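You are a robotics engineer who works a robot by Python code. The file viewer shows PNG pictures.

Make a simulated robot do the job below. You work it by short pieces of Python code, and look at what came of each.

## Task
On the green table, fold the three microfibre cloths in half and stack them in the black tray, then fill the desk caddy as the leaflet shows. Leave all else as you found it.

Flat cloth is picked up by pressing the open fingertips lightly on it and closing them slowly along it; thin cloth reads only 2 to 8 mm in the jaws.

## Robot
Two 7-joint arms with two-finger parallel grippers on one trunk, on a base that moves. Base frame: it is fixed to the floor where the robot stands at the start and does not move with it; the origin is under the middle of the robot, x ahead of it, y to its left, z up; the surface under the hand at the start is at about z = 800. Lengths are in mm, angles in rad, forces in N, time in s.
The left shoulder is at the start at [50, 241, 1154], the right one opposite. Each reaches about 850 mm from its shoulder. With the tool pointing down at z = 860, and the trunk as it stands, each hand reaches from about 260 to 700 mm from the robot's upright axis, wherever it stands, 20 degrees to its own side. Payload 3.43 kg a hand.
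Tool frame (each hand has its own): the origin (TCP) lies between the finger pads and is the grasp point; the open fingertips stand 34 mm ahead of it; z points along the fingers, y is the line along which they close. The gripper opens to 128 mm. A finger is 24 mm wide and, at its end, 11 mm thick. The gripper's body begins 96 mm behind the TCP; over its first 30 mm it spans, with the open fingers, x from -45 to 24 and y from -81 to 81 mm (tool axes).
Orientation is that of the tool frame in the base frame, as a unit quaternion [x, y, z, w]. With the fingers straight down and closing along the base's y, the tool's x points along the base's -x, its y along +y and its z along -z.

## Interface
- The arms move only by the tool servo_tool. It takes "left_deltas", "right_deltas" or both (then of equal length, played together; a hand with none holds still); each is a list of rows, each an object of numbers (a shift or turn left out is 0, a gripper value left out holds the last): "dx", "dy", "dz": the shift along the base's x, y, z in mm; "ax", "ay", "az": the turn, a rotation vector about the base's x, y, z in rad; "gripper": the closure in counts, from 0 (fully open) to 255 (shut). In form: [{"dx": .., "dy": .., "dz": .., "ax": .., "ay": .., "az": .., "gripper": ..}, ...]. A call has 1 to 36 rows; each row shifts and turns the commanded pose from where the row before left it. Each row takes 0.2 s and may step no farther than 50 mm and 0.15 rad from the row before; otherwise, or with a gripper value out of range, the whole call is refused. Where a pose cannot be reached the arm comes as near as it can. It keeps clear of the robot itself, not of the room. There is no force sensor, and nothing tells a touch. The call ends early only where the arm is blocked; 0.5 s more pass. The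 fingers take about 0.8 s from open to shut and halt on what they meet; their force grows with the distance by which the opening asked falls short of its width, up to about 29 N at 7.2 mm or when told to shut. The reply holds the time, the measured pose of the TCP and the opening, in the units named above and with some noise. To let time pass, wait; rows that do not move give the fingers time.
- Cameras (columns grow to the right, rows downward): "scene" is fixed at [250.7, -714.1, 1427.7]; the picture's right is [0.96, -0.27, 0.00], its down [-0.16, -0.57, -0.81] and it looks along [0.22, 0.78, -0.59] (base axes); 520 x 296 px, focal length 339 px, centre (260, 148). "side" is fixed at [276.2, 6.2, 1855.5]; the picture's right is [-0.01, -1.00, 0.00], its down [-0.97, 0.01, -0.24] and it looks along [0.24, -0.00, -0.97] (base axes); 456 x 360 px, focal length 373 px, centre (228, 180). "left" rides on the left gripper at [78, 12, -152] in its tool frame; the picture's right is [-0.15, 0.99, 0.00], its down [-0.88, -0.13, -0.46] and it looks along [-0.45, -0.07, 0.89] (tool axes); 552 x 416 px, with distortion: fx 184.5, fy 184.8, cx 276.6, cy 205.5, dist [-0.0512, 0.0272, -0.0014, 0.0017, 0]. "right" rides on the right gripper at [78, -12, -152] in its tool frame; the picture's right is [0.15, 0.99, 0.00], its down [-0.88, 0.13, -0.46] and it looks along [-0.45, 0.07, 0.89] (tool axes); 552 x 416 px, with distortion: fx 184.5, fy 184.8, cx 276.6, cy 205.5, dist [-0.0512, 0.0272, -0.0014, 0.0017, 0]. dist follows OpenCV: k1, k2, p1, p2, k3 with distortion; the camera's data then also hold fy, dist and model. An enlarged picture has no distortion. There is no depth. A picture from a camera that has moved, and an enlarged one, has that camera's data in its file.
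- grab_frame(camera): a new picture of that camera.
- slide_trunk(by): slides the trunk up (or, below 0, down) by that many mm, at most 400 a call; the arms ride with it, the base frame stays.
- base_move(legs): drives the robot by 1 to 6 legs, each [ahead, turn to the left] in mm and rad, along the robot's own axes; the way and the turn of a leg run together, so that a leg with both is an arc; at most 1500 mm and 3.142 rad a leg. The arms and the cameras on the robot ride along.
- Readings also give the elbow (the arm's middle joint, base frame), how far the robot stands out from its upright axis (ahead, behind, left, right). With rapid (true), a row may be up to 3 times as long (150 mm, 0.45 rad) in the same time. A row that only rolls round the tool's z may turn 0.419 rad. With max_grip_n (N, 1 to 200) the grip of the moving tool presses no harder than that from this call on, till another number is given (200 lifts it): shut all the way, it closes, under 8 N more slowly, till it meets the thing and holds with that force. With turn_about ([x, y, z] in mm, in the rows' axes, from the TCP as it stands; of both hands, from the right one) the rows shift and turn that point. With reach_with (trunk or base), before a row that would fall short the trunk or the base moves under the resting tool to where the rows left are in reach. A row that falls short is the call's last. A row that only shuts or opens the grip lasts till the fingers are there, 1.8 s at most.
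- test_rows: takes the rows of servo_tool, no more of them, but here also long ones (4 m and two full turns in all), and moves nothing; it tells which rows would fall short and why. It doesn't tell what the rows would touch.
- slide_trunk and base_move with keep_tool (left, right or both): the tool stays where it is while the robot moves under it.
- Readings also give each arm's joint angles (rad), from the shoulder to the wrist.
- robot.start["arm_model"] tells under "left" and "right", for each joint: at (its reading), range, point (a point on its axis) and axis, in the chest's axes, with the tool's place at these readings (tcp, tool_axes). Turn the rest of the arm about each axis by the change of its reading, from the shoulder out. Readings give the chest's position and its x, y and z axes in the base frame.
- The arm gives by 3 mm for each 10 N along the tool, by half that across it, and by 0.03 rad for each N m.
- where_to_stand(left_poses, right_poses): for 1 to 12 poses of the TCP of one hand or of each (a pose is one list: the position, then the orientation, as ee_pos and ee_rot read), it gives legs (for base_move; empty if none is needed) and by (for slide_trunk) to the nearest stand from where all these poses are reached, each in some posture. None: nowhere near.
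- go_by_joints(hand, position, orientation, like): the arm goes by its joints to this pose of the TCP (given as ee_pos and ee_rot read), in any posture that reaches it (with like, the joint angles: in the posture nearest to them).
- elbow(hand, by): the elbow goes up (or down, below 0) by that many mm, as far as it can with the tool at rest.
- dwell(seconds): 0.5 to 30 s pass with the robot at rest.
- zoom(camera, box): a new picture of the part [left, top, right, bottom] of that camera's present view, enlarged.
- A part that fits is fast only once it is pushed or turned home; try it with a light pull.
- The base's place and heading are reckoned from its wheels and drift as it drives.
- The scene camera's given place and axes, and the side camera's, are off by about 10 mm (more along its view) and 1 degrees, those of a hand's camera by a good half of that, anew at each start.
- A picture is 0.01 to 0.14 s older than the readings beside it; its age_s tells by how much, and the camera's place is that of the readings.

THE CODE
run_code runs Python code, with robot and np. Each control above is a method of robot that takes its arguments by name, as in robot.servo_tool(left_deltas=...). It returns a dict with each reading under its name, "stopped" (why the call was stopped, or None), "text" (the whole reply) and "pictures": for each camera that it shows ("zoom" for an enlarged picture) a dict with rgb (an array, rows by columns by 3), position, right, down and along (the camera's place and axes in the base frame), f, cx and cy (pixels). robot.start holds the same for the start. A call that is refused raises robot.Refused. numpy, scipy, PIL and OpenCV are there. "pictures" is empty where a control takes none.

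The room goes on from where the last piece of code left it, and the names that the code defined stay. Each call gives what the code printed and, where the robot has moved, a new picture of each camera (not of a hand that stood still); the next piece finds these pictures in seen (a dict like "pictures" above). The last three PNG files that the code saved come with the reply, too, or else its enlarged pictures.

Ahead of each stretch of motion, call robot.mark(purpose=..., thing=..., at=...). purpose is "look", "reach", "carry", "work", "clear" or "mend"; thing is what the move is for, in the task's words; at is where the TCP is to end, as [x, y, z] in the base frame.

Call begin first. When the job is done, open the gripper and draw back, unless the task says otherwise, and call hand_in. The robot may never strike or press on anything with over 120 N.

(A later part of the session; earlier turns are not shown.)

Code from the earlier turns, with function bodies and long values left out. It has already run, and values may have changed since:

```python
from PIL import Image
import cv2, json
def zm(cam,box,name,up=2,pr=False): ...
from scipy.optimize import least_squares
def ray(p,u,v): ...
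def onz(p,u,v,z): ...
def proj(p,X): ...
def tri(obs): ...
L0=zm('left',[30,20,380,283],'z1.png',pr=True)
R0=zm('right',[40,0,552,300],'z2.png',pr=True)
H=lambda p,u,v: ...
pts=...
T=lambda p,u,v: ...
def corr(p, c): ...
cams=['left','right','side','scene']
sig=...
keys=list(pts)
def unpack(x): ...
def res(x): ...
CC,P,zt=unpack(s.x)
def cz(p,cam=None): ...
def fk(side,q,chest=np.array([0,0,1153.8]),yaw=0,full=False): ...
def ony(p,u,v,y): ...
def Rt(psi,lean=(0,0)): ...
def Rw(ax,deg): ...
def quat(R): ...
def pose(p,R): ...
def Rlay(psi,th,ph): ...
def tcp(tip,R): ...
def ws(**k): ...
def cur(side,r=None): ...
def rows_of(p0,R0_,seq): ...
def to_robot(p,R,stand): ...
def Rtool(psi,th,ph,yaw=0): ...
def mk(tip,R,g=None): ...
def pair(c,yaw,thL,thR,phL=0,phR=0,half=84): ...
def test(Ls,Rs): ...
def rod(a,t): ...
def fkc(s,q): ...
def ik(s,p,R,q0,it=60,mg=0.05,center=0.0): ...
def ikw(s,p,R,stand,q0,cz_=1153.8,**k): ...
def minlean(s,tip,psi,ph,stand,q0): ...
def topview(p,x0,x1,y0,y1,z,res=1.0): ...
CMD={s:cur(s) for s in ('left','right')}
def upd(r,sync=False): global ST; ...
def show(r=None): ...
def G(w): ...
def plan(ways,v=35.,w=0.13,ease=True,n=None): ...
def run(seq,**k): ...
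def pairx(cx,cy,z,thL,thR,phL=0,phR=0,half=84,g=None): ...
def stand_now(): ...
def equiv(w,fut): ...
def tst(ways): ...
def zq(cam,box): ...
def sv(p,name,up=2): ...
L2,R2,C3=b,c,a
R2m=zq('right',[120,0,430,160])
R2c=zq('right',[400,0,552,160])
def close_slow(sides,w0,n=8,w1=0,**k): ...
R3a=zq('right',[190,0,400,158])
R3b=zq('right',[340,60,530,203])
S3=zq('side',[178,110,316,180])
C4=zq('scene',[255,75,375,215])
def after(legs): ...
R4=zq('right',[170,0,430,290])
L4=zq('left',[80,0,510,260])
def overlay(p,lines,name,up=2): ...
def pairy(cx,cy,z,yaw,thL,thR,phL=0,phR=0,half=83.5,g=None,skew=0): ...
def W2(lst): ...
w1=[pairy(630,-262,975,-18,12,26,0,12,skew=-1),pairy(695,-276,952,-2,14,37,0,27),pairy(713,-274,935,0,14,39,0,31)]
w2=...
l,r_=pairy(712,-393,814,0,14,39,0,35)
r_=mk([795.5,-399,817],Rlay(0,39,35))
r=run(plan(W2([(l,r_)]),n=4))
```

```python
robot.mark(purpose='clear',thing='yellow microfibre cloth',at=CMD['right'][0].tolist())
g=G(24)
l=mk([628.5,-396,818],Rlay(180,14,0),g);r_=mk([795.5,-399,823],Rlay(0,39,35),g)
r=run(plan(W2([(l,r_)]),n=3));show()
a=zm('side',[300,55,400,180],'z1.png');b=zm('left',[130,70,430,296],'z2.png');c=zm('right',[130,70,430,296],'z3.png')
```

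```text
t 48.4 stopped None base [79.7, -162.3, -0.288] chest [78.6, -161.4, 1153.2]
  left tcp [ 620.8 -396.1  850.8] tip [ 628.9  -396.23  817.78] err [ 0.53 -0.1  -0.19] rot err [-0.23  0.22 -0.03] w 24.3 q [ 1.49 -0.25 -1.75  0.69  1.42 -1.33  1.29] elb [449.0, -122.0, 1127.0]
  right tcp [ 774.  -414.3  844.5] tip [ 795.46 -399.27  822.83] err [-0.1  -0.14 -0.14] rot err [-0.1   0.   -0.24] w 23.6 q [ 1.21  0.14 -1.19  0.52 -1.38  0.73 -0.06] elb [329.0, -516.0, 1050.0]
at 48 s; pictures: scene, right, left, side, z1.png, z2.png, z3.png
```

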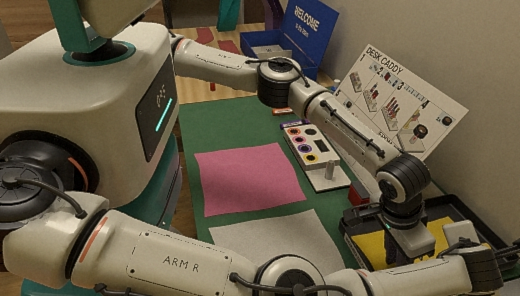

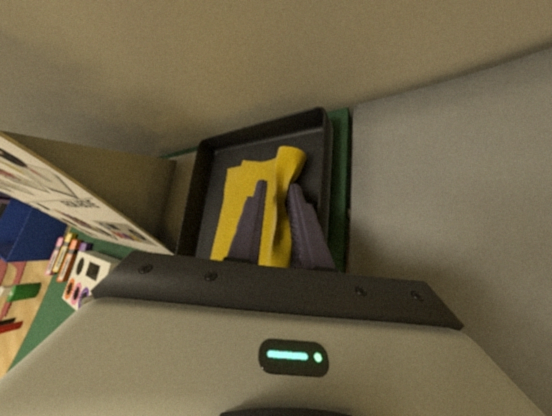

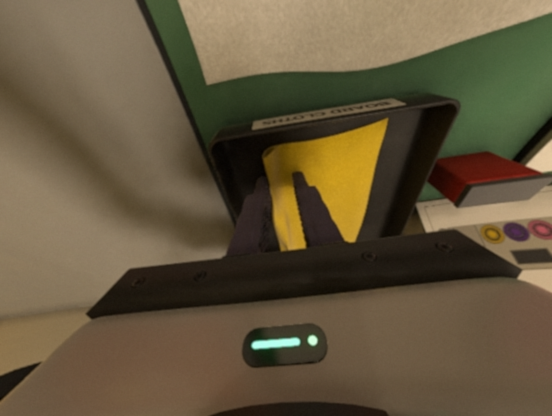

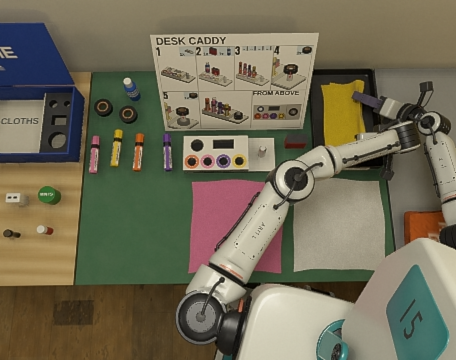

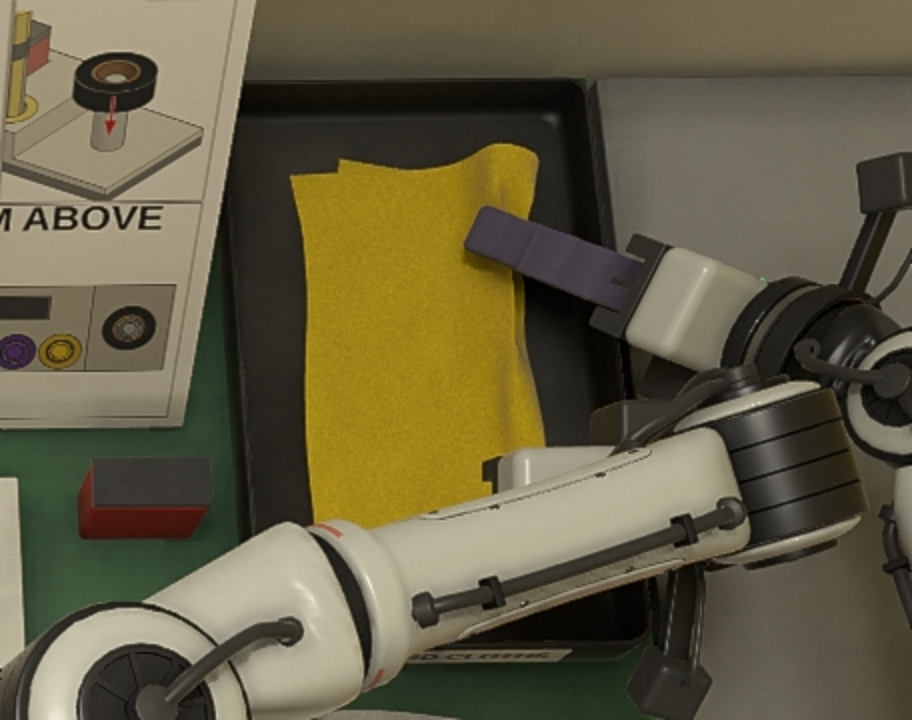

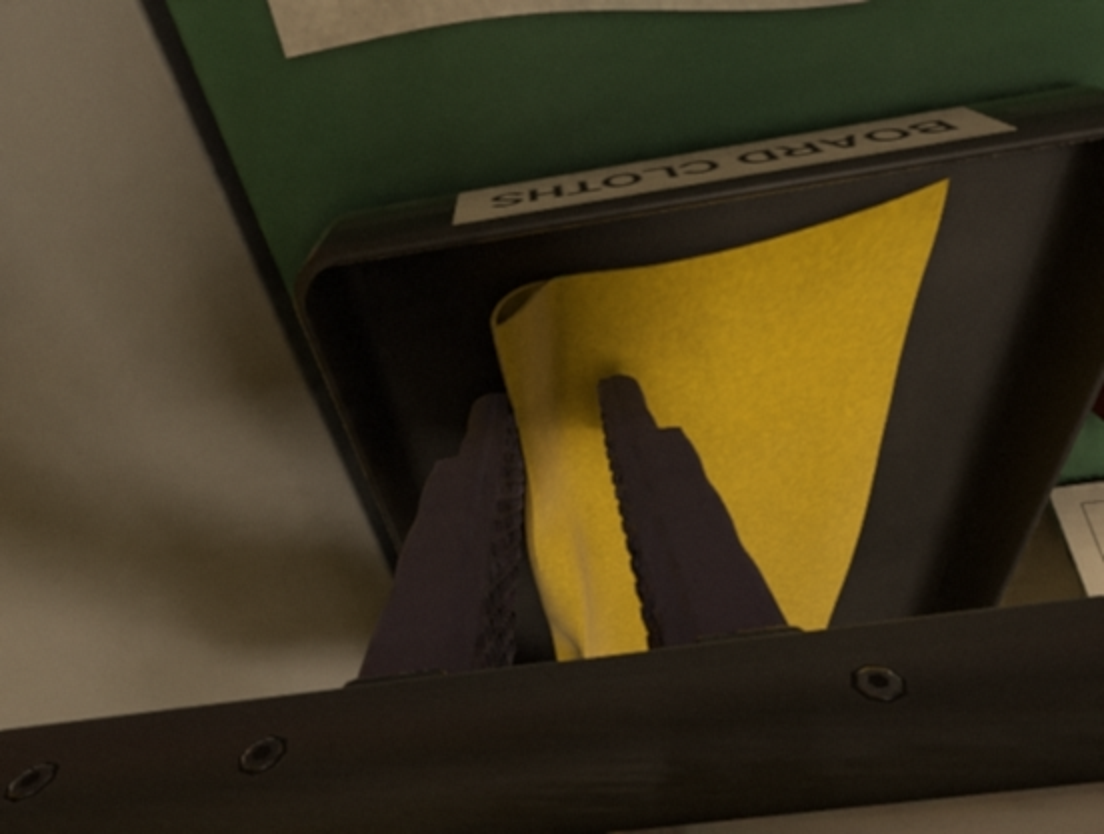

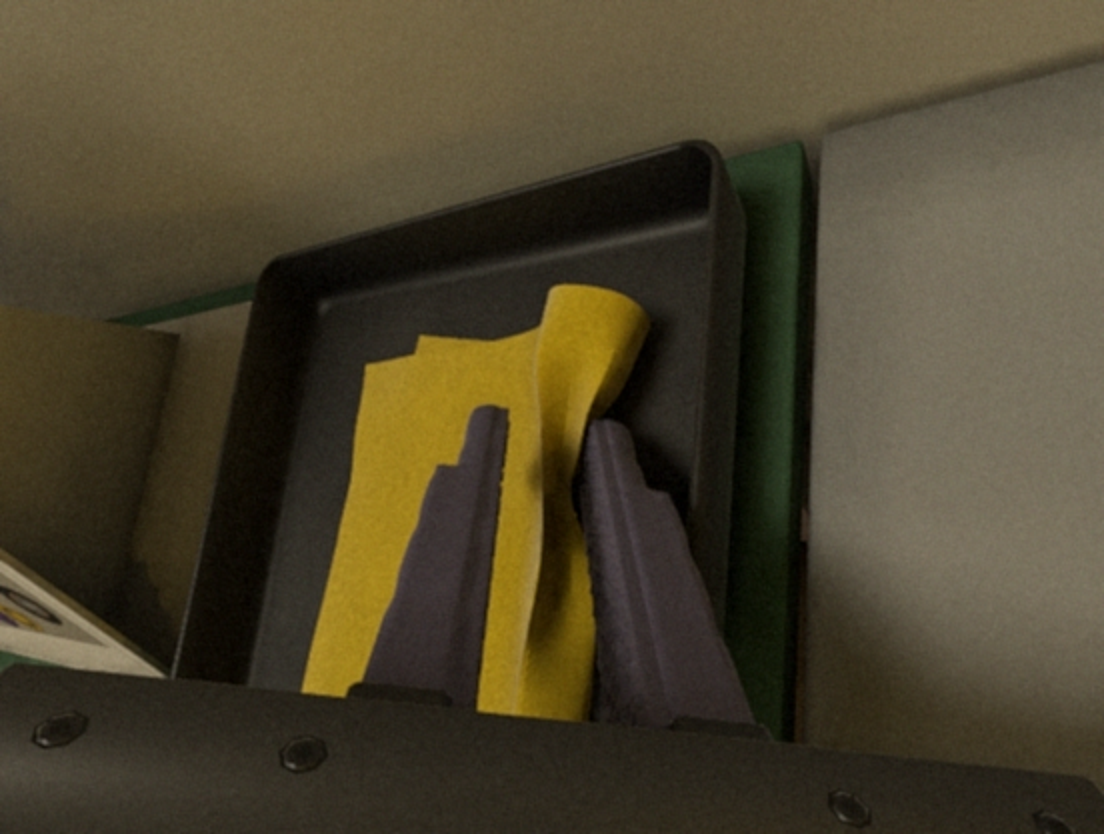

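```python
g=G(24)
Ls=[mk([625,-400,845],Rlay(180,14,0),g),mk([600,-385,890],Rlay(180,14,0),g),mk([480,-335,905],Rlay(180,10,0),g)]
Rs=[mk([785,-409,848],Rlay(0,39,35),g),mk([765,-405,890],Rlay(0,37,32),g),mk([650,-370,915],Rlay(0,25,20),g)]
r=tst({'left':Ls,'right':Rs})
if 'every row' in r['text']:
    robot.mark(purpose='clear',thing='yellow microfibre cloth',at=Rs[-1][0].tolist())
    r=run(plan({'left':Ls,'right':Rs},v=28));show()
    a=zm('side',[300,55,400,180],'z1.png');b=zm('scene',[330,170,520,296],'z2.png');c=zm('right',[130,40,430,266],'z3.png')
```

```text
every row is in reach
t 50.8 stopped None base [79.7, -162.2, -0.288] chest [78.5, -161.3, 1153.1]
  left tcp [ 474.3 -334.4  938.6] tip [ 480.39 -334.55  905.15] err [0.2  0.6  0.12] rot err [-0.21 -0.33 -0.25] w 24.3 q [ 1.72  0.04 -1.67  1.59  1.54 -1.52  1.84] elb [488.0, -39.0, 1196.0]
  right tcp [ 635.3 -380.8  944.3] tip [ 649.75 -370.33  915.36] err [-0.33 -0.26  0.34] rot err [ 0.01 -0.06 -0.3 ] w 23.6 q [ 1.48  0.52 -1.45  1.47 -1.67  1.08  0.73] elb [284.0, -618.0, 1129.0]
at 51 s; pictures: scene, right, left, side, z1.png, z2.png, z3.png
```

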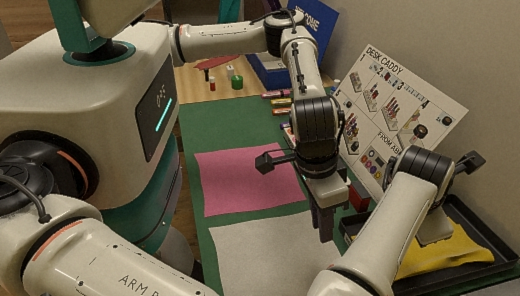

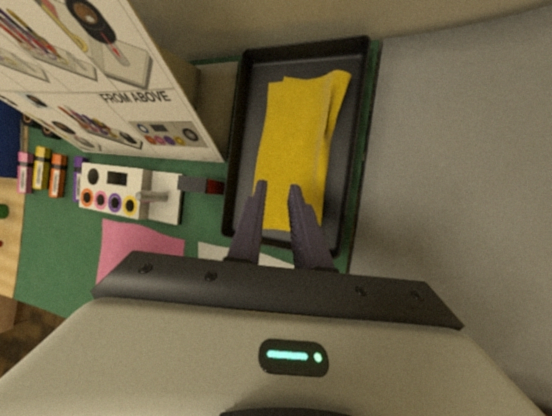

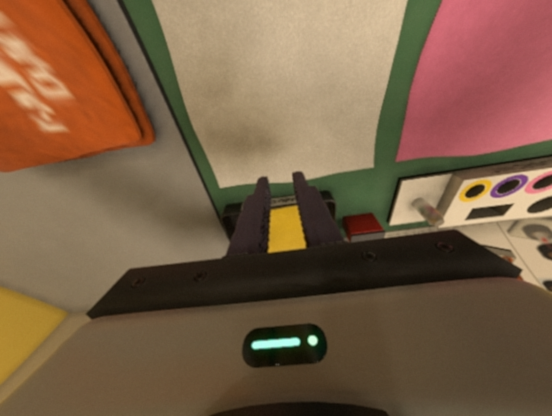

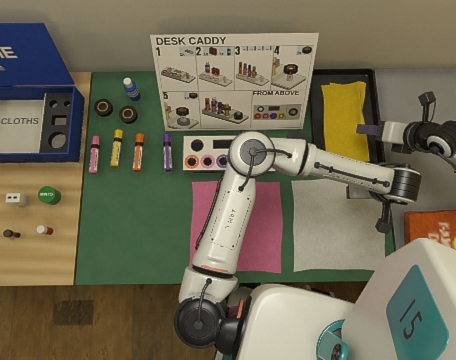

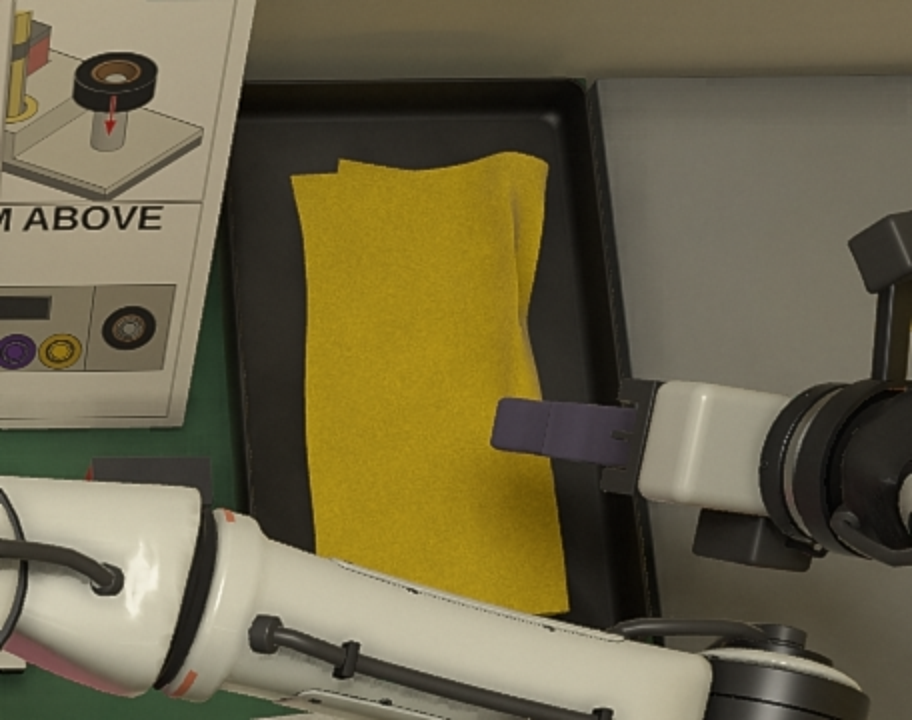

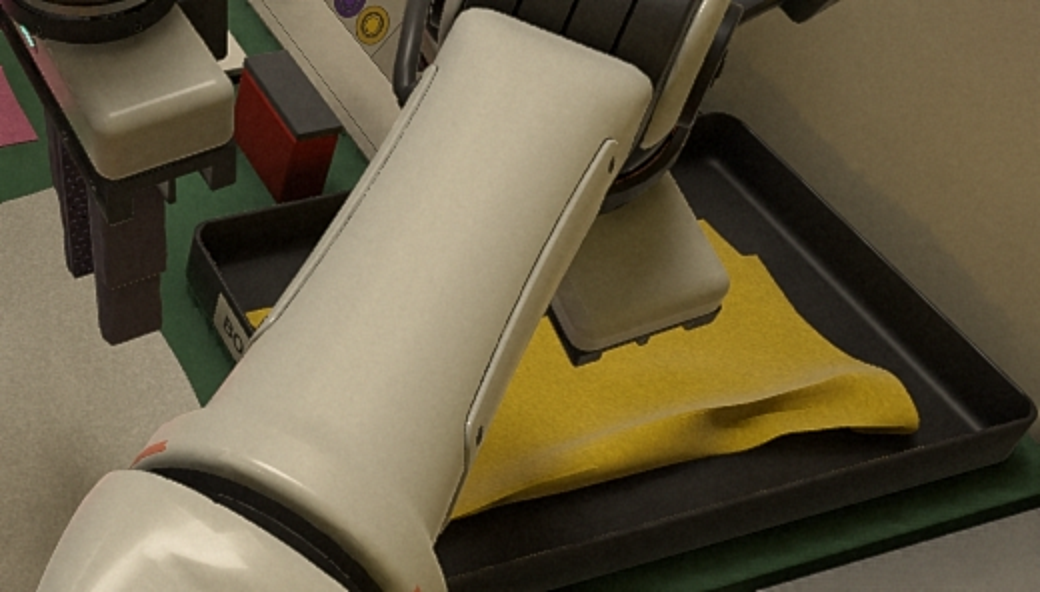

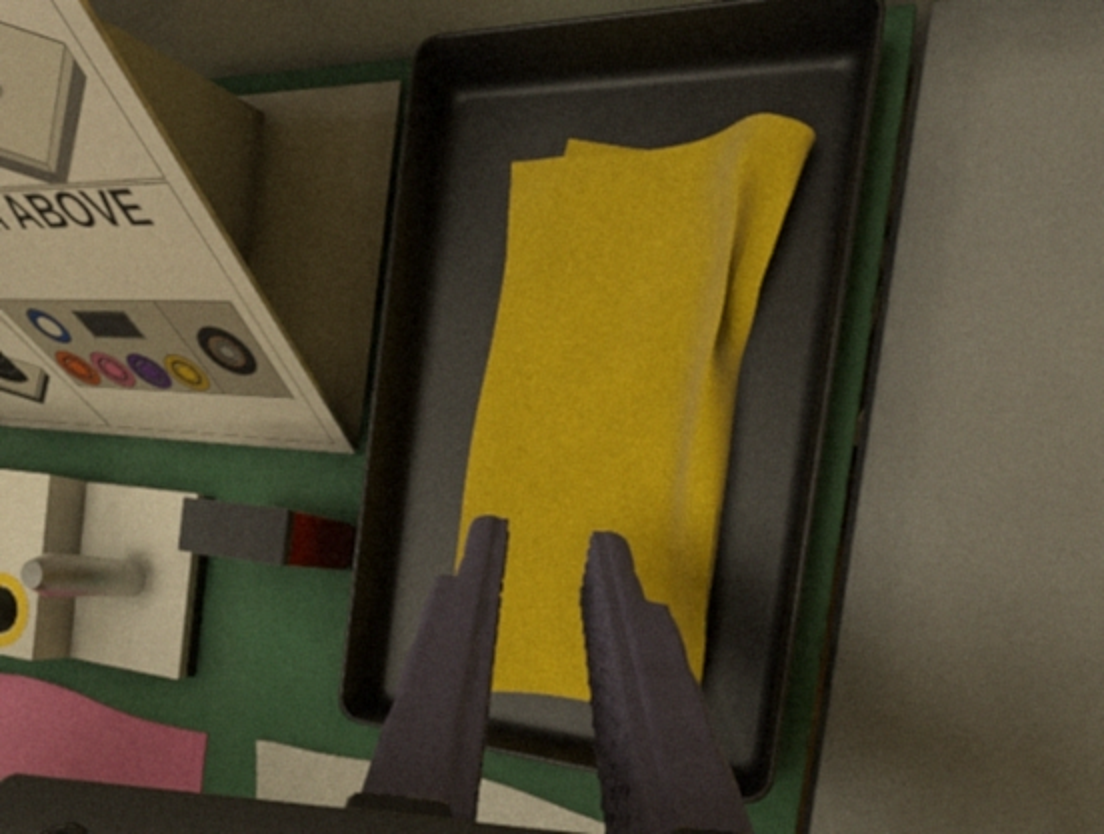

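```python
def topgrid(p,x0,x1,y0,y1,z,name,res=0.5,step=20):
    im,xs,ys=topview(p,x0,x1,y0,y1,z,res);im=im.copy()
    for x in range(int(np.ceil(x0/step)*step),int(x1),step):
        i=int(round((x1-x)/res));cv2.line(im,(0,i),(8,i),(0,255,255),1);cv2.putText(im,str(x),(10,i+4),0,0.35,(0,255,255),1)
        for y in range(int(np.ceil(y0/step)*step),int(y1),step):
            j=int(round((y1-y)/res));cv2.circle(im,(j,i),1,(0,255,255),-1)
    for y in range(int(np.ceil(y0/step)*step),int(y1),step):
        j=int(round((y1-y)/res));cv2.putText(im,str(y),(j-14,12),0,0.33,(0,255,255),1)
    if name: Image.fromarray(im).save(name)
    return im
R5=c;R5['cam']='right'
i1=topgrid(cz(a,'side'),550,900,-470,-230,805,None);i2=topgrid(cz(c,'right'),550,900,-470,-230,805,None)
Image.fromarray(np.hstack([i1,i2])).save('z1.png')
for thL,thR in [(10,15),(5,10),(0,5)]:
    Ls=[mk([360,-310,860],Rlay(180,thL,0)),mk([320,-304,802],Rlay(180,thL,0)),mk([320,-304,950],Rlay(180,thL,0))]
    Rs=[mk([545,-320,870],Rlay(0,thR,0)),mk([503,-309,802],Rlay(0,thR,0)),mk([503,-309,950],Rlay(0,thR,0))]
    r=tst({'left':Ls,'right':Rs})
```

```text
left hand would fall short: row 3 (row 3: the arm would meet the robot's body; short by 74.0 mm and 0.0 rad; no clear posture reaches the last pose from here; it does with the base -100.0 mm ahead and 0.0 to the left; it does with the tool turned by [-0.175, 0.192, -0.035] rad about the base axes; with reach_with the robot looks for a place from which the rows are in reach)
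every row is in reach
every row is in reach
at 51 s; pictures: scene, side, z1.png
```

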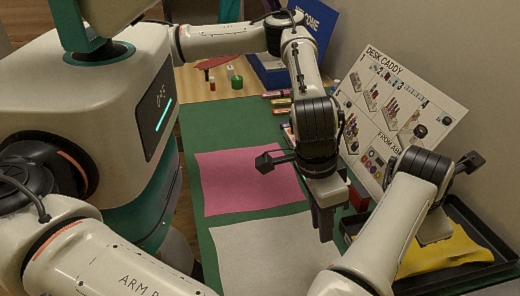

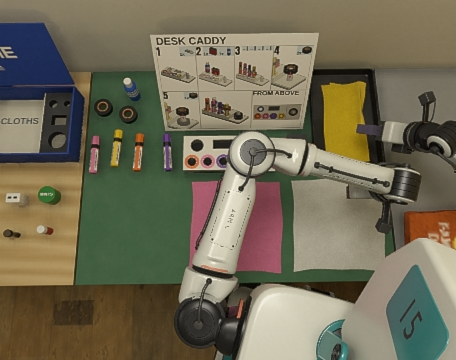

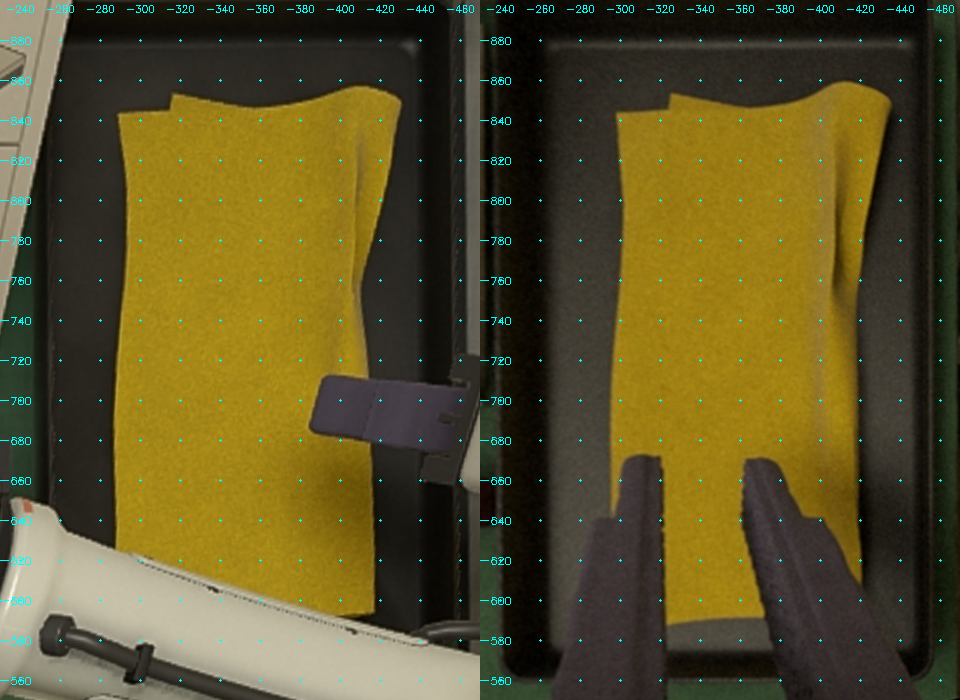

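```python
def hole_uv(p,X,z,r0,name=None,thr=None):
    """centre of a dark round hole near X, as a pixel of p (found in a view rectified on its plane)"""
    m=r0+9;res=0.25
    im,xs,ys=topview(p,X[0]-m,X[0]+m,X[1]-m,X[1]+m,z,res)
    g=cv2.GaussianBlur(im.max(2).astype('f4'),(0,0),1.0)
    lo=np.percentile(g,8);c=np.array(g.shape)/2
    msk=(g<lo+0.35*(np.percentile(g,85)-lo)).astype('u1')
    msk=cv2.morphologyEx(msk,cv2.MORPH_OPEN,np.ones((7,7),'u1'))
    n,lab,st,ce=cv2.connectedComponentsWithStats(msk)
    if n<2:return None
    k=1+np.argmax(st[1:,4]);cnt=max(cv2.findContours((lab==k).astype('u1'),cv2.RETR_EXTERNAL,cv2.CHAIN_APPROX_NONE)[0],key=len)
    (j,i),(a,b),_=cv2.fitEllipse(cnt)
    Xc=np.array([xs[0]-i*res,ys[0]-j*res,z])
    return proj(p,Xc),Xc,(a*res,b*res)
for p,s_ in [(L0,'A'),(R0,'A'),(R2,'B'),(L2,'B'),(R2m,'B'),(R2c,'B'),(R3a,'B'),(R3b,'B'),(R4,'C'),(L4,'C'),(R5,'C')]: p['stand']=s_
def add(p,d,up=2):
    for k,uv in d.items(): pts.setdefault(k,[]).append((p,uv[0]/up,uv[1]/up))
add(R2,dict(YFL=(68,96),YFR=(1012,242)));add(L2,dict(YNR=(4,195)))
add(R2m,dict(PFL=(1056,725)))
add(R2c,dict(cFL=(556,31),cNL=(354,703),sFL=(994,207),sNL=(918,396)))
add(R3a,dict(cFL=(930,460),cNL=(858,781)))
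add(R3b,dict(cFL=(173,161),cFR=(753,260),cNR=(641,596),cNL=(95,519),sFL=(429,249),sFR=(617,281),sNR=(588,377),sNL=(404,348),bFR=(900,319),bNR=(789,627),peg=(936,435),PFL=(97,612),PFR=(752,714),WFL=(843,717)))
add(L4,dict(PNR=(180,113),PFR=(539,449),PFL=(887,71),WNL=(163,185),WNR=(51,513),WFR=(345,666),cNL=(1011,52),cFL=(1071,239),cFR=(763,489),cNR=(677,388),bNR=(583,469),bFR=(668,547),sNL=(886,323),sFL=(903,356),sFR=(810,434),sNR=(789,407),peg=(690,504)))
add(R4,dict(WFR=(755,492),WNR=(877,763),bFR=(302,562),bNR=(383,676),cFR=(196,628),peg=(272,678),sFR=(160,675),sNR=(182,704)))
add(R5,dict(PFR=(207,734),WFL=(256,740),bFR=(199,494),bNR=(186,677),peg=(35,573)))
add(S3,dict(sFL=(229.5,324.5),sFR=(369.5,323),sNR=(370,383),sNL=(229.5,385),cFL=(38.5,302),cFR=(461.5,297),cNR=(466,520),cNL=(35,526),bFR=(633,313),peg=(561,382)))
for k in ['hO','hP','hV','hY','hB']:
    for p in [S3,C4,R2c,R3b,L4]:
        if p is R2c and k=='hY':continue
        o=hole_uv(cz(p),P[k],834,14 if k!='hB' else 19)
        print(k,p['cam'],o[1][:2],np.array(o[2]),end=' | ');pts[k].append((p,*o[0]))
    print()
```

```text
hO side [586.9  112.28] [25.59 25.75] | hO scene [587.43 111.15] [23.64 24.74] | hO right [591.18 106.58] [26.16 26.48] | hO right [592.32 106.9 ] [25.61 25.84] | hO left [584.55 113.69] [24.64 25.36] | 
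hP side [587.22  66.32] [25.67 25.73] | hP scene [587.68  64.93] [23.94 25.03] | hP right [591.74  60.33] [26.1  26.52] | hP right [592.89  60.72] [25.62 25.86] | hP left [584.8   67.84] [24.5  25.18] | 
hV side [587.47  20.39] [25.63 25.65] | hV scene [587.88  18.58] [25.05 25.59] | hV right [592.3   14.08] [26.1  26.54] | hV right [593.43  14.59] [25.63 25.97] | hV left [585.09  21.98] [24.94 25.03] | 
hY side [587.77 -25.62] [25.78 25.85] | hY scene [588.26 -27.02] [24.39 25.43] | hY right [594.01 -31.67] [25.67 26.02] | hY left [585.34 -23.81] [24.32 24.86] | 
hB side [636.91  97.56] [37.7  37.73] | hB scene [637.44  95.99] [36.1  37.22] | hB right [641.89  91.73] [38.26 38.78] | hB right [642.78  92.27] [37.79 38.07] | hB left [634.4   98.98] [36.25 37.11] |
at 51 s; pictures: none, as the robot has not moved
```

```python
SC={'A':(0,0),'B':(0,0),'C':(78,-161)}
def drift(p,d,c):
    Y=rod([0,0,1],d[2]);c=np.array([c[0],c[1],0.]);q=dict(p)
    q['position']=Y@(p['position']-c)+c+[d[0],d[1],0]
    for k in ('right','down','along'):q[k]=Y@p[k]
    return q
# cameras in the tool frame
def intool(p,side,tp):
    q=dict(p);q['position']=tp[1].T@(p['position']-tp[0])
    for k in ('right','down','along'):q[k]=tp[1].T@p[k]
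    return q
TC={s:intool(robot.start['pictures'][s],s,cur(s,robot.start)) for s in ('left','right')}
def toolcam(p):
    q=dict(p)
    for k in ('position','right','down','along'):q[k]=TC[p['cam']][k]
    return q
print({s:(TC[s]['position'],TC[s]['along']) for s in TC})
tobs=[] # (picture,u,v,kind,sign,width)
tobs+=[(toolcam(R2),439/2,293/2,'tip',-1,56),(toolcam(R2),660/2,325/2,'tip',1,56),(toolcam(L2),441/2,295/2,'tip',-1,56),(toolcam(L2),670/2,260/2,'tip',1,56)]
tobs+=[(toolcam(R2),264/2,702/2,'s1',-1,0),(toolcam(R2),894/2,763/2,'s1',1,0),(toolcam(L2),218/2,701/2,'s1',-1,0),(toolcam(L2),927/2,618/2,'s1',1,0)]
tobs+=[(toolcam(R0),228/2,681/2,'s2',-1,0),(toolcam(R0),833/2,741/2,'s2',1,0),(toolcam(R0),391/2,471/2,'tip',-1,128),(toolcam(R0),655/2,508/2,'tip',1,128),(toolcam(L0),596/2,521/2,'tip',-1,128),(toolcam(L0),983/2,462/2,'tip',1,128)]
tobs=[t for t in tobs if t[3]!='s2']
ontable=[k for k in pts if k[0] in 'YPW']
ontop=['hO','hP','hV','hY','hB','cFL','cFR','cNL','cNR','sFL','sFR','sNL','sNR']
def BA(stands,verbose=True):
    global CC,DD,P,ZT,ZC,TIP,keys
    keys=list(pts);ns=len(stands)
    P0=[P[k] if k in P else tri([(cz(o[0]),o[1],o[2]) for o in pts[k]])[0] for k in keys]
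    def un(x):
        cc={c:x[6*i:6*i+6]*np.array(sig[c]) for i,c in enumerate(cams)}
        dd={s:x[32+3*i:35+3*i]*[4,4,.01] for i,s in enumerate(stands)};dd['A']=np.zeros(3)
        o=32+3*ns
        return cc,dd,x[24],x[25],x[26:29],x[29:32],{k:x[o+3*i:o+3+3*i] for i,k in enumerate(keys)}
    pics={id(o[0]):o[0] for k in keys for o in pts[k]}
    def res(x,lab=None):
        cc,dd,zt,zc,tip,s1,PP=un(x);r=list(x[:24])+list(x[32:32+3*ns])+[(zt-801.3)/0.7,(tip[0]-11)/1,(tip[1]-0.5)/0.7,(tip[2]-33)/1]
        cp={}
        for i,p in pics.items():
            q=corr(p,cc[p['cam']]);cp[i]=drift(q,dd[p['stand']],SC[p['stand']]) if 'stand' in p else q
        for k in keys:
            for p,u,v in pts[k]:
                sg=0.5 if 'stand' not in p else np.hypot(0.5,0.5*p['f']/np.linalg.norm(PP[k]-p['position']))
                e=(proj(cp[id(p)],PP[k])-[u,v]);r+=list(e/sg)
                if lab is not None and np.abs(e/sg).max()>2.5:print(' big',k,p['cam'],p.get('stand'),e)
            if k in ontable:r.append((PP[k][2]-zt)/0.3)
            if k in ontop:r.append((PP[k][2]-zc)/0.2)
        for p,u,v,kind,sg,w in tobs:
            X=[tip[0],sg*(w/2+tip[1]),tip[2]] if kind=='tip' else [s1[0],sg*s1[1],s1[2]]
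            e=proj(corr(p,cc[p['cam']]),X)-[u,v];r+=list(e/0.8)
            if lab is not None:print(' tool',p['cam'],kind,w,e)
        return np.array(r)
    x0=np.concatenate([np.zeros(24),[801,834,11,0.5,33,24,35,-90],np.zeros(3*ns)]+P0)
    s=least_squares(res,x0,loss='soft_l1',max_nfev=25)
    CC,DD,ZT,ZC,TIP,s1,P=un(s.x)
    if verbose:
        res(s.x,1);print('rms',np.sqrt(np.mean(s.fun**2)),ZT,ZC,TIP,s1)
        for c_ in cams: print(c_,CC[c_][:3],np.degrees(CC[c_][3:]))
        for k in DD:print(k,DD[k][:2],np.degrees(DD[k][2]))
        print('; '.join(f'{k} {P[k].round(1)}' for k in keys))
import time;t=time.time();BA(['B','C']);print(time.time()-t)
```

```text
{'left': (array([  77.7,   12.1, -152.3]), array([-0.45, -0.07,  0.89])), 'right': (array([  77.08,  -11.25, -152.15]), array([-0.45,  0.07,  0.89]))}
 big YNL left A [ 0.5  -2.68]
 big YNR left A [ 0.35 -1.9 ]
 big YNR right A [ 2.29 -0.58]
 big YFL left A [ 1.5  -1.91]
 big PNL right A [1.74 0.07]
 big PNR right A [ 1.54 -0.42]
 big PFR right A [ 1.46 -0.43]
 big WNL right A [ 1.76 -0.34]
 big WFR left C [-0.4   2.22]
 big cFR right A [1.45 0.05]
 big cNR right A [ 2.91 -0.06]
 big cFL left A [ 1.66 -0.88]
 big bFR right A [ 1.66 -0.59]
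 big bNR right A [ 1.59 -0.37]
 big bNR right C [-1.89  0.98]
 big hY right A [1.99 0.11]
 big hV right A [ 2.17 -0.18]
 big hP right A [ 1.78 -0.48]
 big hB right A [ 1.87 -0.04]
 big peg right B [-1.92  0.7 ]
 tool right tip 56 [0.59 1.03]
 tool right tip 56 [0.89 0.63]
 tool left tip 56 [-2.28 -0.39]
 tool left tip 56 [-1.67 -0.37]
 tool right s1 0 [-3.39 -1.15]
 tool right s1 0 [-3.53  0.1 ]
 tool left s1 0 [0.36 0.09]
 tool left s1 0 [0.38 0.12]
 tool right tip 128 [0.9  0.27]
 tool right tip 128 [-0.22  0.2 ]
 tool left tip 128 [-2.01 -0.11]
 tool left tip 128 [-0.74 -0.18]
rms 1.149244660495859 800.3715562227896 834.2263265439682 [11.61  0.89 33.42] [ 17.06  32.47 -98.69]
left [-4.76  7.51  6.48] [ 0.24 -0.18  0.53]
right [-2.14 -4.7  -1.64] [-0.91  0.09  0.05]
side [ -3.81  -1.57 -19.65] [ 0.3  -0.02 -0.36]
scene [-0.79  0.54 -2.55] [-0.48 -0.37 -0.83]
B [-3.64  2.36] -0.2036445630587729
C [ 0.76 -0.61] 0.31593046428781907
A [0. 0.] 0.0
YNL [271.9 413.9 800.3]; YNR [268.6 154.7 800.1]; YFL [533.9 408.4 800.4]; YFR [531.4 148.9 800.3]; PNL [273.4 119.3 800.3]; PNR [ 270.6 -140.5  800.4]; PFR [ 532.6 -146.4  800.2]; WNL [ 274.1 -175.2  800.4]; WNR [ 272.  -435.7  800.4]; WFL [ 536.6 -181.7  800.7]; WFR [ 534.2 -441.   800.4]; LTL [ 849.4  198.6 1060.8]; LTR [ 852.  -221.4 1061.8]; LBL [697.6 197.4 802.2]; LBR [ 698.2 -221.6  807.8]; cFR [667.4 -53.3 834.2]; cNR [563.4 -52.9 834.3]; cFL [666.3 137.3 834.3]; bFR [ 667.5 -133.1  812.1]; bNR [ 564.1 -135.   810.6]; hY [588.4 -26.5 834.2]; hV [588.1  19.6 834.2]; hP [587.8  65.7 834.2]; hO [587.6 111.8 834.2]; hB [637.7  96.9 834.2]; peg [615.8 -93.5 867.7]; PFL [535.  114.2 800.3]; cNL [562.3 136.6 834.2]; sFL [655.2  51.4 834.2]; sNL [626.5  51.2 834.2]; sFR [655.1 -11.4 834.3]; sNR [627.3 -11.5 834.3]
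5.376252174377441
at 51 s; pictures: none, as the robot has not moved
```

```python
RL=Rlay(180,5,0);RR=Rlay(0,12,0);g=G(46)
Ls=[mk([370,-312,860],Rlay(180,6,0),g),mk([322,-308,814],RL,g)]
Rs=[mk([550,-325,870],Rlay(0,15,5),g),mk([503,-312,815],RR,g)]
ch=[(mk([322,-308,801],RL),mk([503,-312,801],RR)),(mk([345,-308,900],RL),mk([526,-312,900],RR)),pairy(520,-295,955,0,10,25,0,12,half=90.5),pairy(718,-284,935,0,12,42,0,31,half=90.5),pairy(718,-290,908,0,12,42,0,33,half=90.5),pairy(718,-400,818,0,14,44,0,35,half=90.5)]
r=tst({'left':Ls+[c_[0] for c_ in ch],'right':Rs+[c_[1] for c_ in ch]})
if 'every row' in r['text']:
    robot.mark(purpose='reach',thing='white microfibre cloth',at=tcp([503,-312,802],RR).tolist())
    r=run(plan({'left':Ls,'right':Rs},v=30));show()
    b=zm('left',[130,100,430,326],'z2.png');c=zm('right',[130,100,430,326],'z3.png')
```

```text
every row is in reach
t 53.0 stopped None base [79.7, -162.3, -0.288] chest [78.6, -161.4, 1155.7]
  left tcp [ 319.1 -307.7  847.7] tip [ 322.09 -307.77  813.83] err [ 0.06  0.3  -0.17] rot err [-0.11 -0.04 -0.12] w 46.3 q [ 1.56 -0.08 -1.8   1.92  1.42 -1.41  2.31] elb [477.0, -75.0, 1148.0]
  right tcp [ 495.7 -312.1  847.5] tip [ 502.8  -312.05  814.25] err [-0.23 -0.1  -0.76] rot err [ 0.14 -0.05 -0.22] w 45.6 q [ 1.48  0.36 -1.71  1.81 -1.9   1.35  1.22] elb [315.0, -578.0, 1125.0]
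at 53 s; pictures: scene, right, left, side, z2.png, z3.png
```

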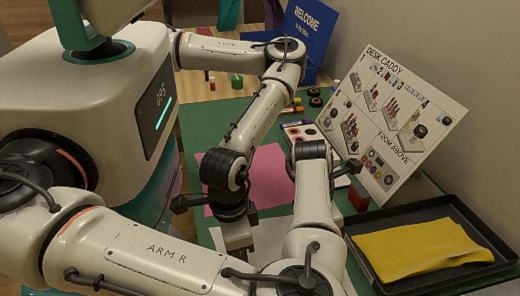

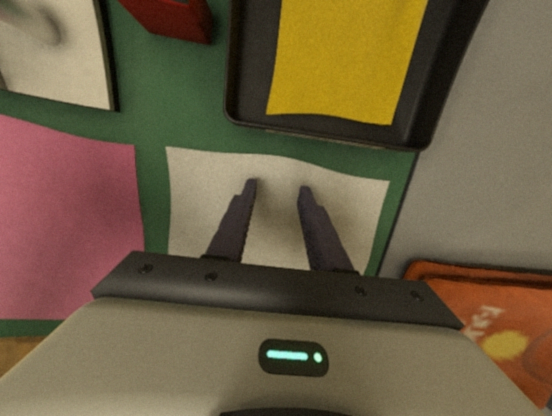

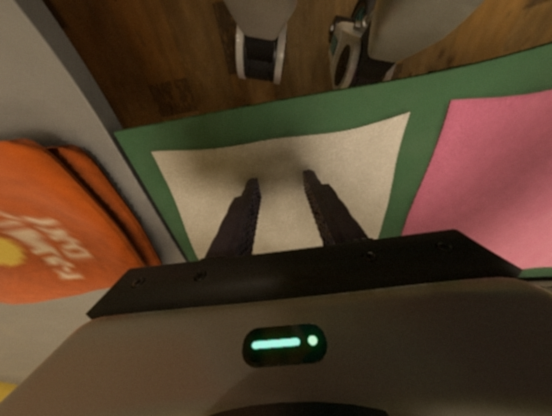

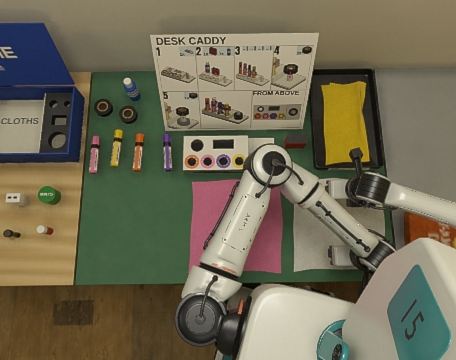

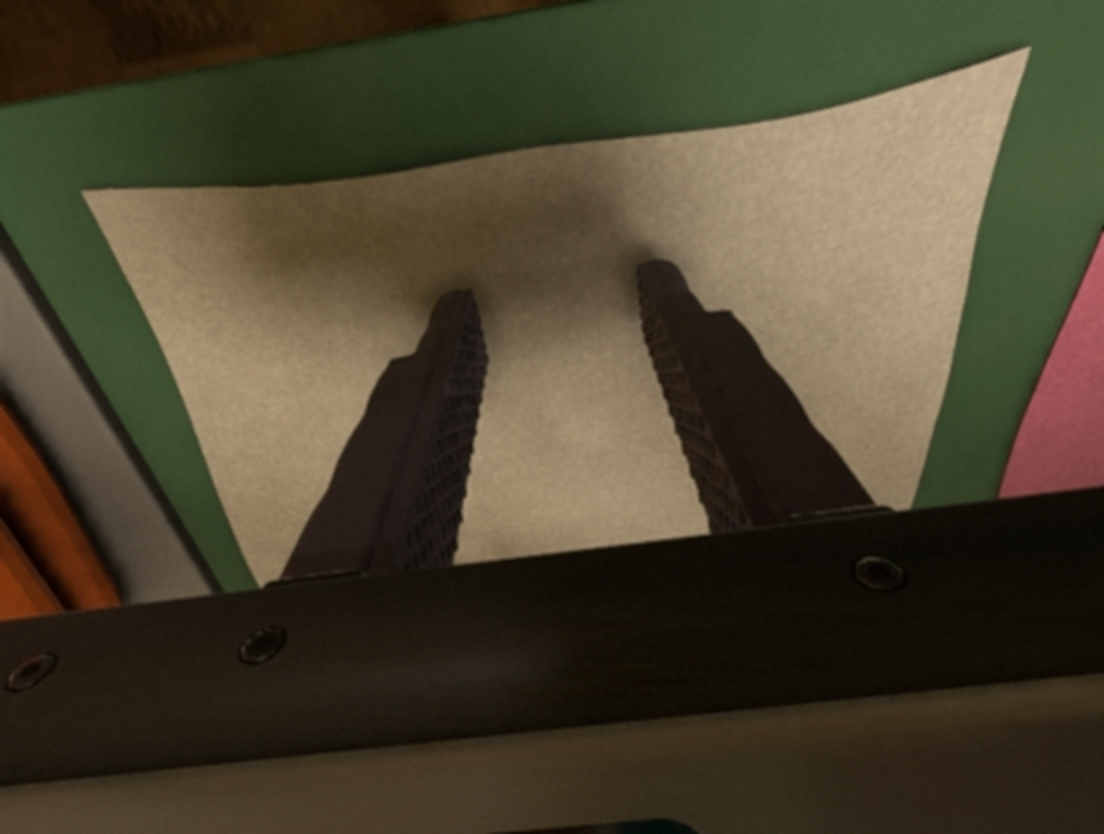

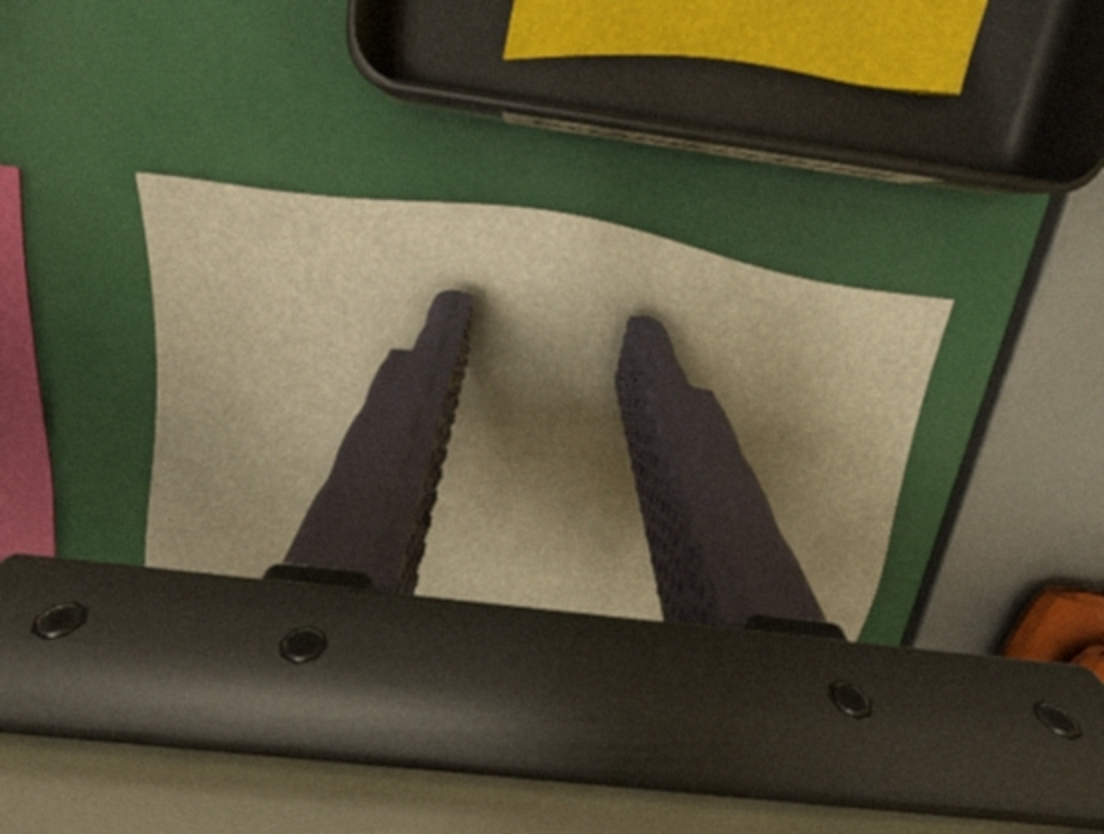

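```python
b['cam']='left';c['cam']='right';L6,R6=b,c;L6['stand']=R6['stand']='C'
add(L6,dict(WNR=(82,190),WNL=(1030,46)));add(R6,dict(WFL=(135,172),WFR=(953,299),PFR=(19,167)))
tobs+=[(toolcam(R6),473/2,293/2,'tip',-1,45.6),(toolcam(R6),628/2,318/2,'tip',1,45.6),(toolcam(L6),472/2,290/2,'tip',-1,46.3),(toolcam(L6),638/2,263/2,'tip',1,46.3)]
print('right tips',onz(*H(cz(c),473,293),817),onz(*H(cz(c),628,318),817))
print('right edges',[onz(*H(cz(c),*uv),801)[:2] for uv in [(135,172),(153,280),(157,380),(953,299),(925,390),(900,500)]])
print('left tips',onz(*H(cz(b),472,290),813),onz(*H(cz(b),638,263),813))
print('left edges',[onz(*H(cz(b),*uv),801)[:2] for uv in [(82,190),(140,295),(180,390),(1030,46),(990,180),(963,310)]])
a=zm('side',[300,55,400,180],'z1.png');d=zm('scene',[330,170,520,296],'z2.png')
topgrid(cz(a,'side'),550,900,-470,-230,805,'z1.png');
```

```text
right tips [ 515.99 -287.35  817.  ] [ 514.87 -334.12  817.  ]
right edges [array([ 535.79, -182.59]), array([ 504.03, -187.25]), array([ 471.43, -187.94]), array([ 533.03, -441.67]), array([ 501.8 , -441.81]), array([ 461.03, -445.17])]
left tips [ 311.07 -330.82  813.  ] [ 310.57 -282.6   813.  ]
left edges [array([ 268.52, -434.87]), array([ 301.2, -433.9]), array([ 335.68, -436.96]), array([ 272.66, -176.42]), array([ 306.67, -179.86]), array([ 347.9 , -180.23])]
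at 53 s; pictures: z2.png, z1.png
```

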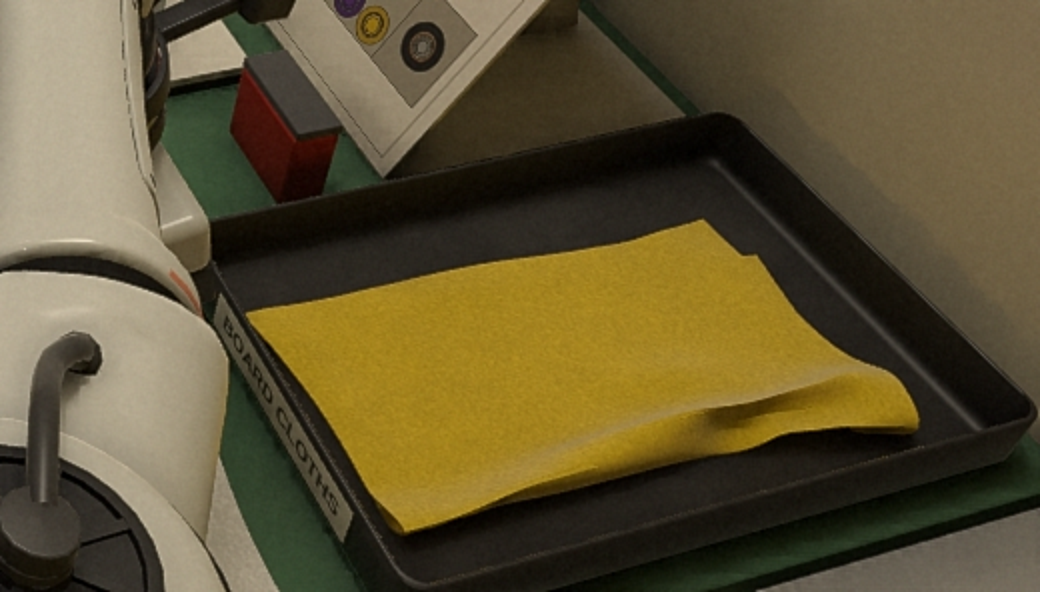

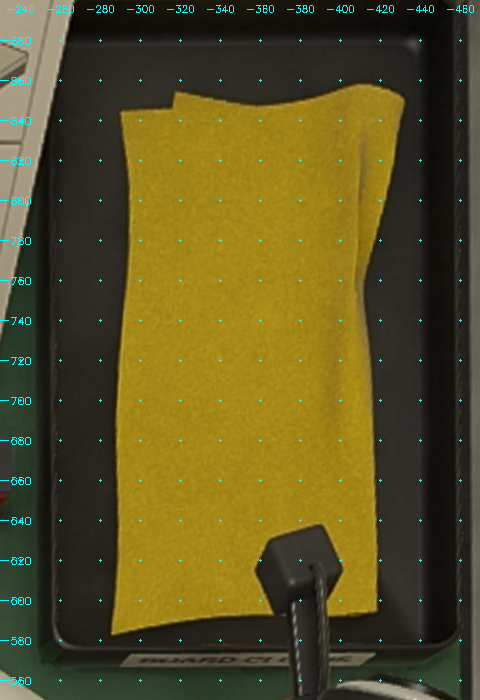

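```python
robot.mark(purpose='reach',thing='white microfibre cloth',at=tcp([503,-313,802],RR).tolist())
r=run(plan({'left':[mk([321,-308,800.5],RL)],'right':[mk([503,-313,801.8],RR)]},n=4));show()
eL=cur('left')[0][2]-CMD['left'][0][2];eR=cur('right')[0][2]-CMD['right'][0][2]
if min(eL,eR)>0.9:
    robot.mark(purpose='work',thing='white microfibre cloth',at=CMD['right'][0].tolist())
    r=close_slow(['left','right'],46,n=8);show()
b=zm('left',[130,100,430,326],'z2.png');c=zm('right',[130,100,430,326],'z3.png')
```

```text
t 54.0 stopped None base [79.7, -162.3, -0.288] chest [78.2, -161.2, 1155.9]
  left tcp [ 318.6 -308.5  836.2] tip [ 321.59 -308.64  802.33] err [ 0.56 -0.5   1.83] rot err [-0.23 -0.04 -0.01] w 46.3 q [ 1.54 -0.09 -1.83  1.9   1.39 -1.4   2.31] elb [476.0, -77.1, 1142.0]
  right tcp [ 495.9 -313.2  836.7] tip [ 503.   -313.15  803.45] err [-0.03 -0.2   1.64] rot err [ 0.14 -0.05 -0.22] w 45.6 q [ 1.46  0.36 -1.72  1.8  -1.92  1.33  1.22] elb [314.0, -578.0, 1119.0]
t 62.4 stopped None base [79.7, -162.3, -0.288] chest [78.1, -161.3, 1155.7]
  left tcp [ 318.3 -309.   836.1] tip [ 321.15 -309.13  802.22] err [ 0.26 -1.    1.73] rot err [-0.23  0.19  0.1 ] w 2.1 q [ 1.54 -0.08 -1.82  1.9   1.39 -1.4   2.31] elb [477.0, -76.0, 1141.0]
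  right tcp [ 496.2 -313.3  836.8] tip [ 503.16 -313.52  803.52] err [ 0.27 -0.3   1.74] rot err [-0.32  0.18 -0.26] w 6.4 q [ 1.46  0.35 -1.72  1.8  -1.92  1.33  1.22] elb [315.0, -577.0, 1119.0]
at 62 s; pictures: scene, right, left, side, z2.png, z3.png
```

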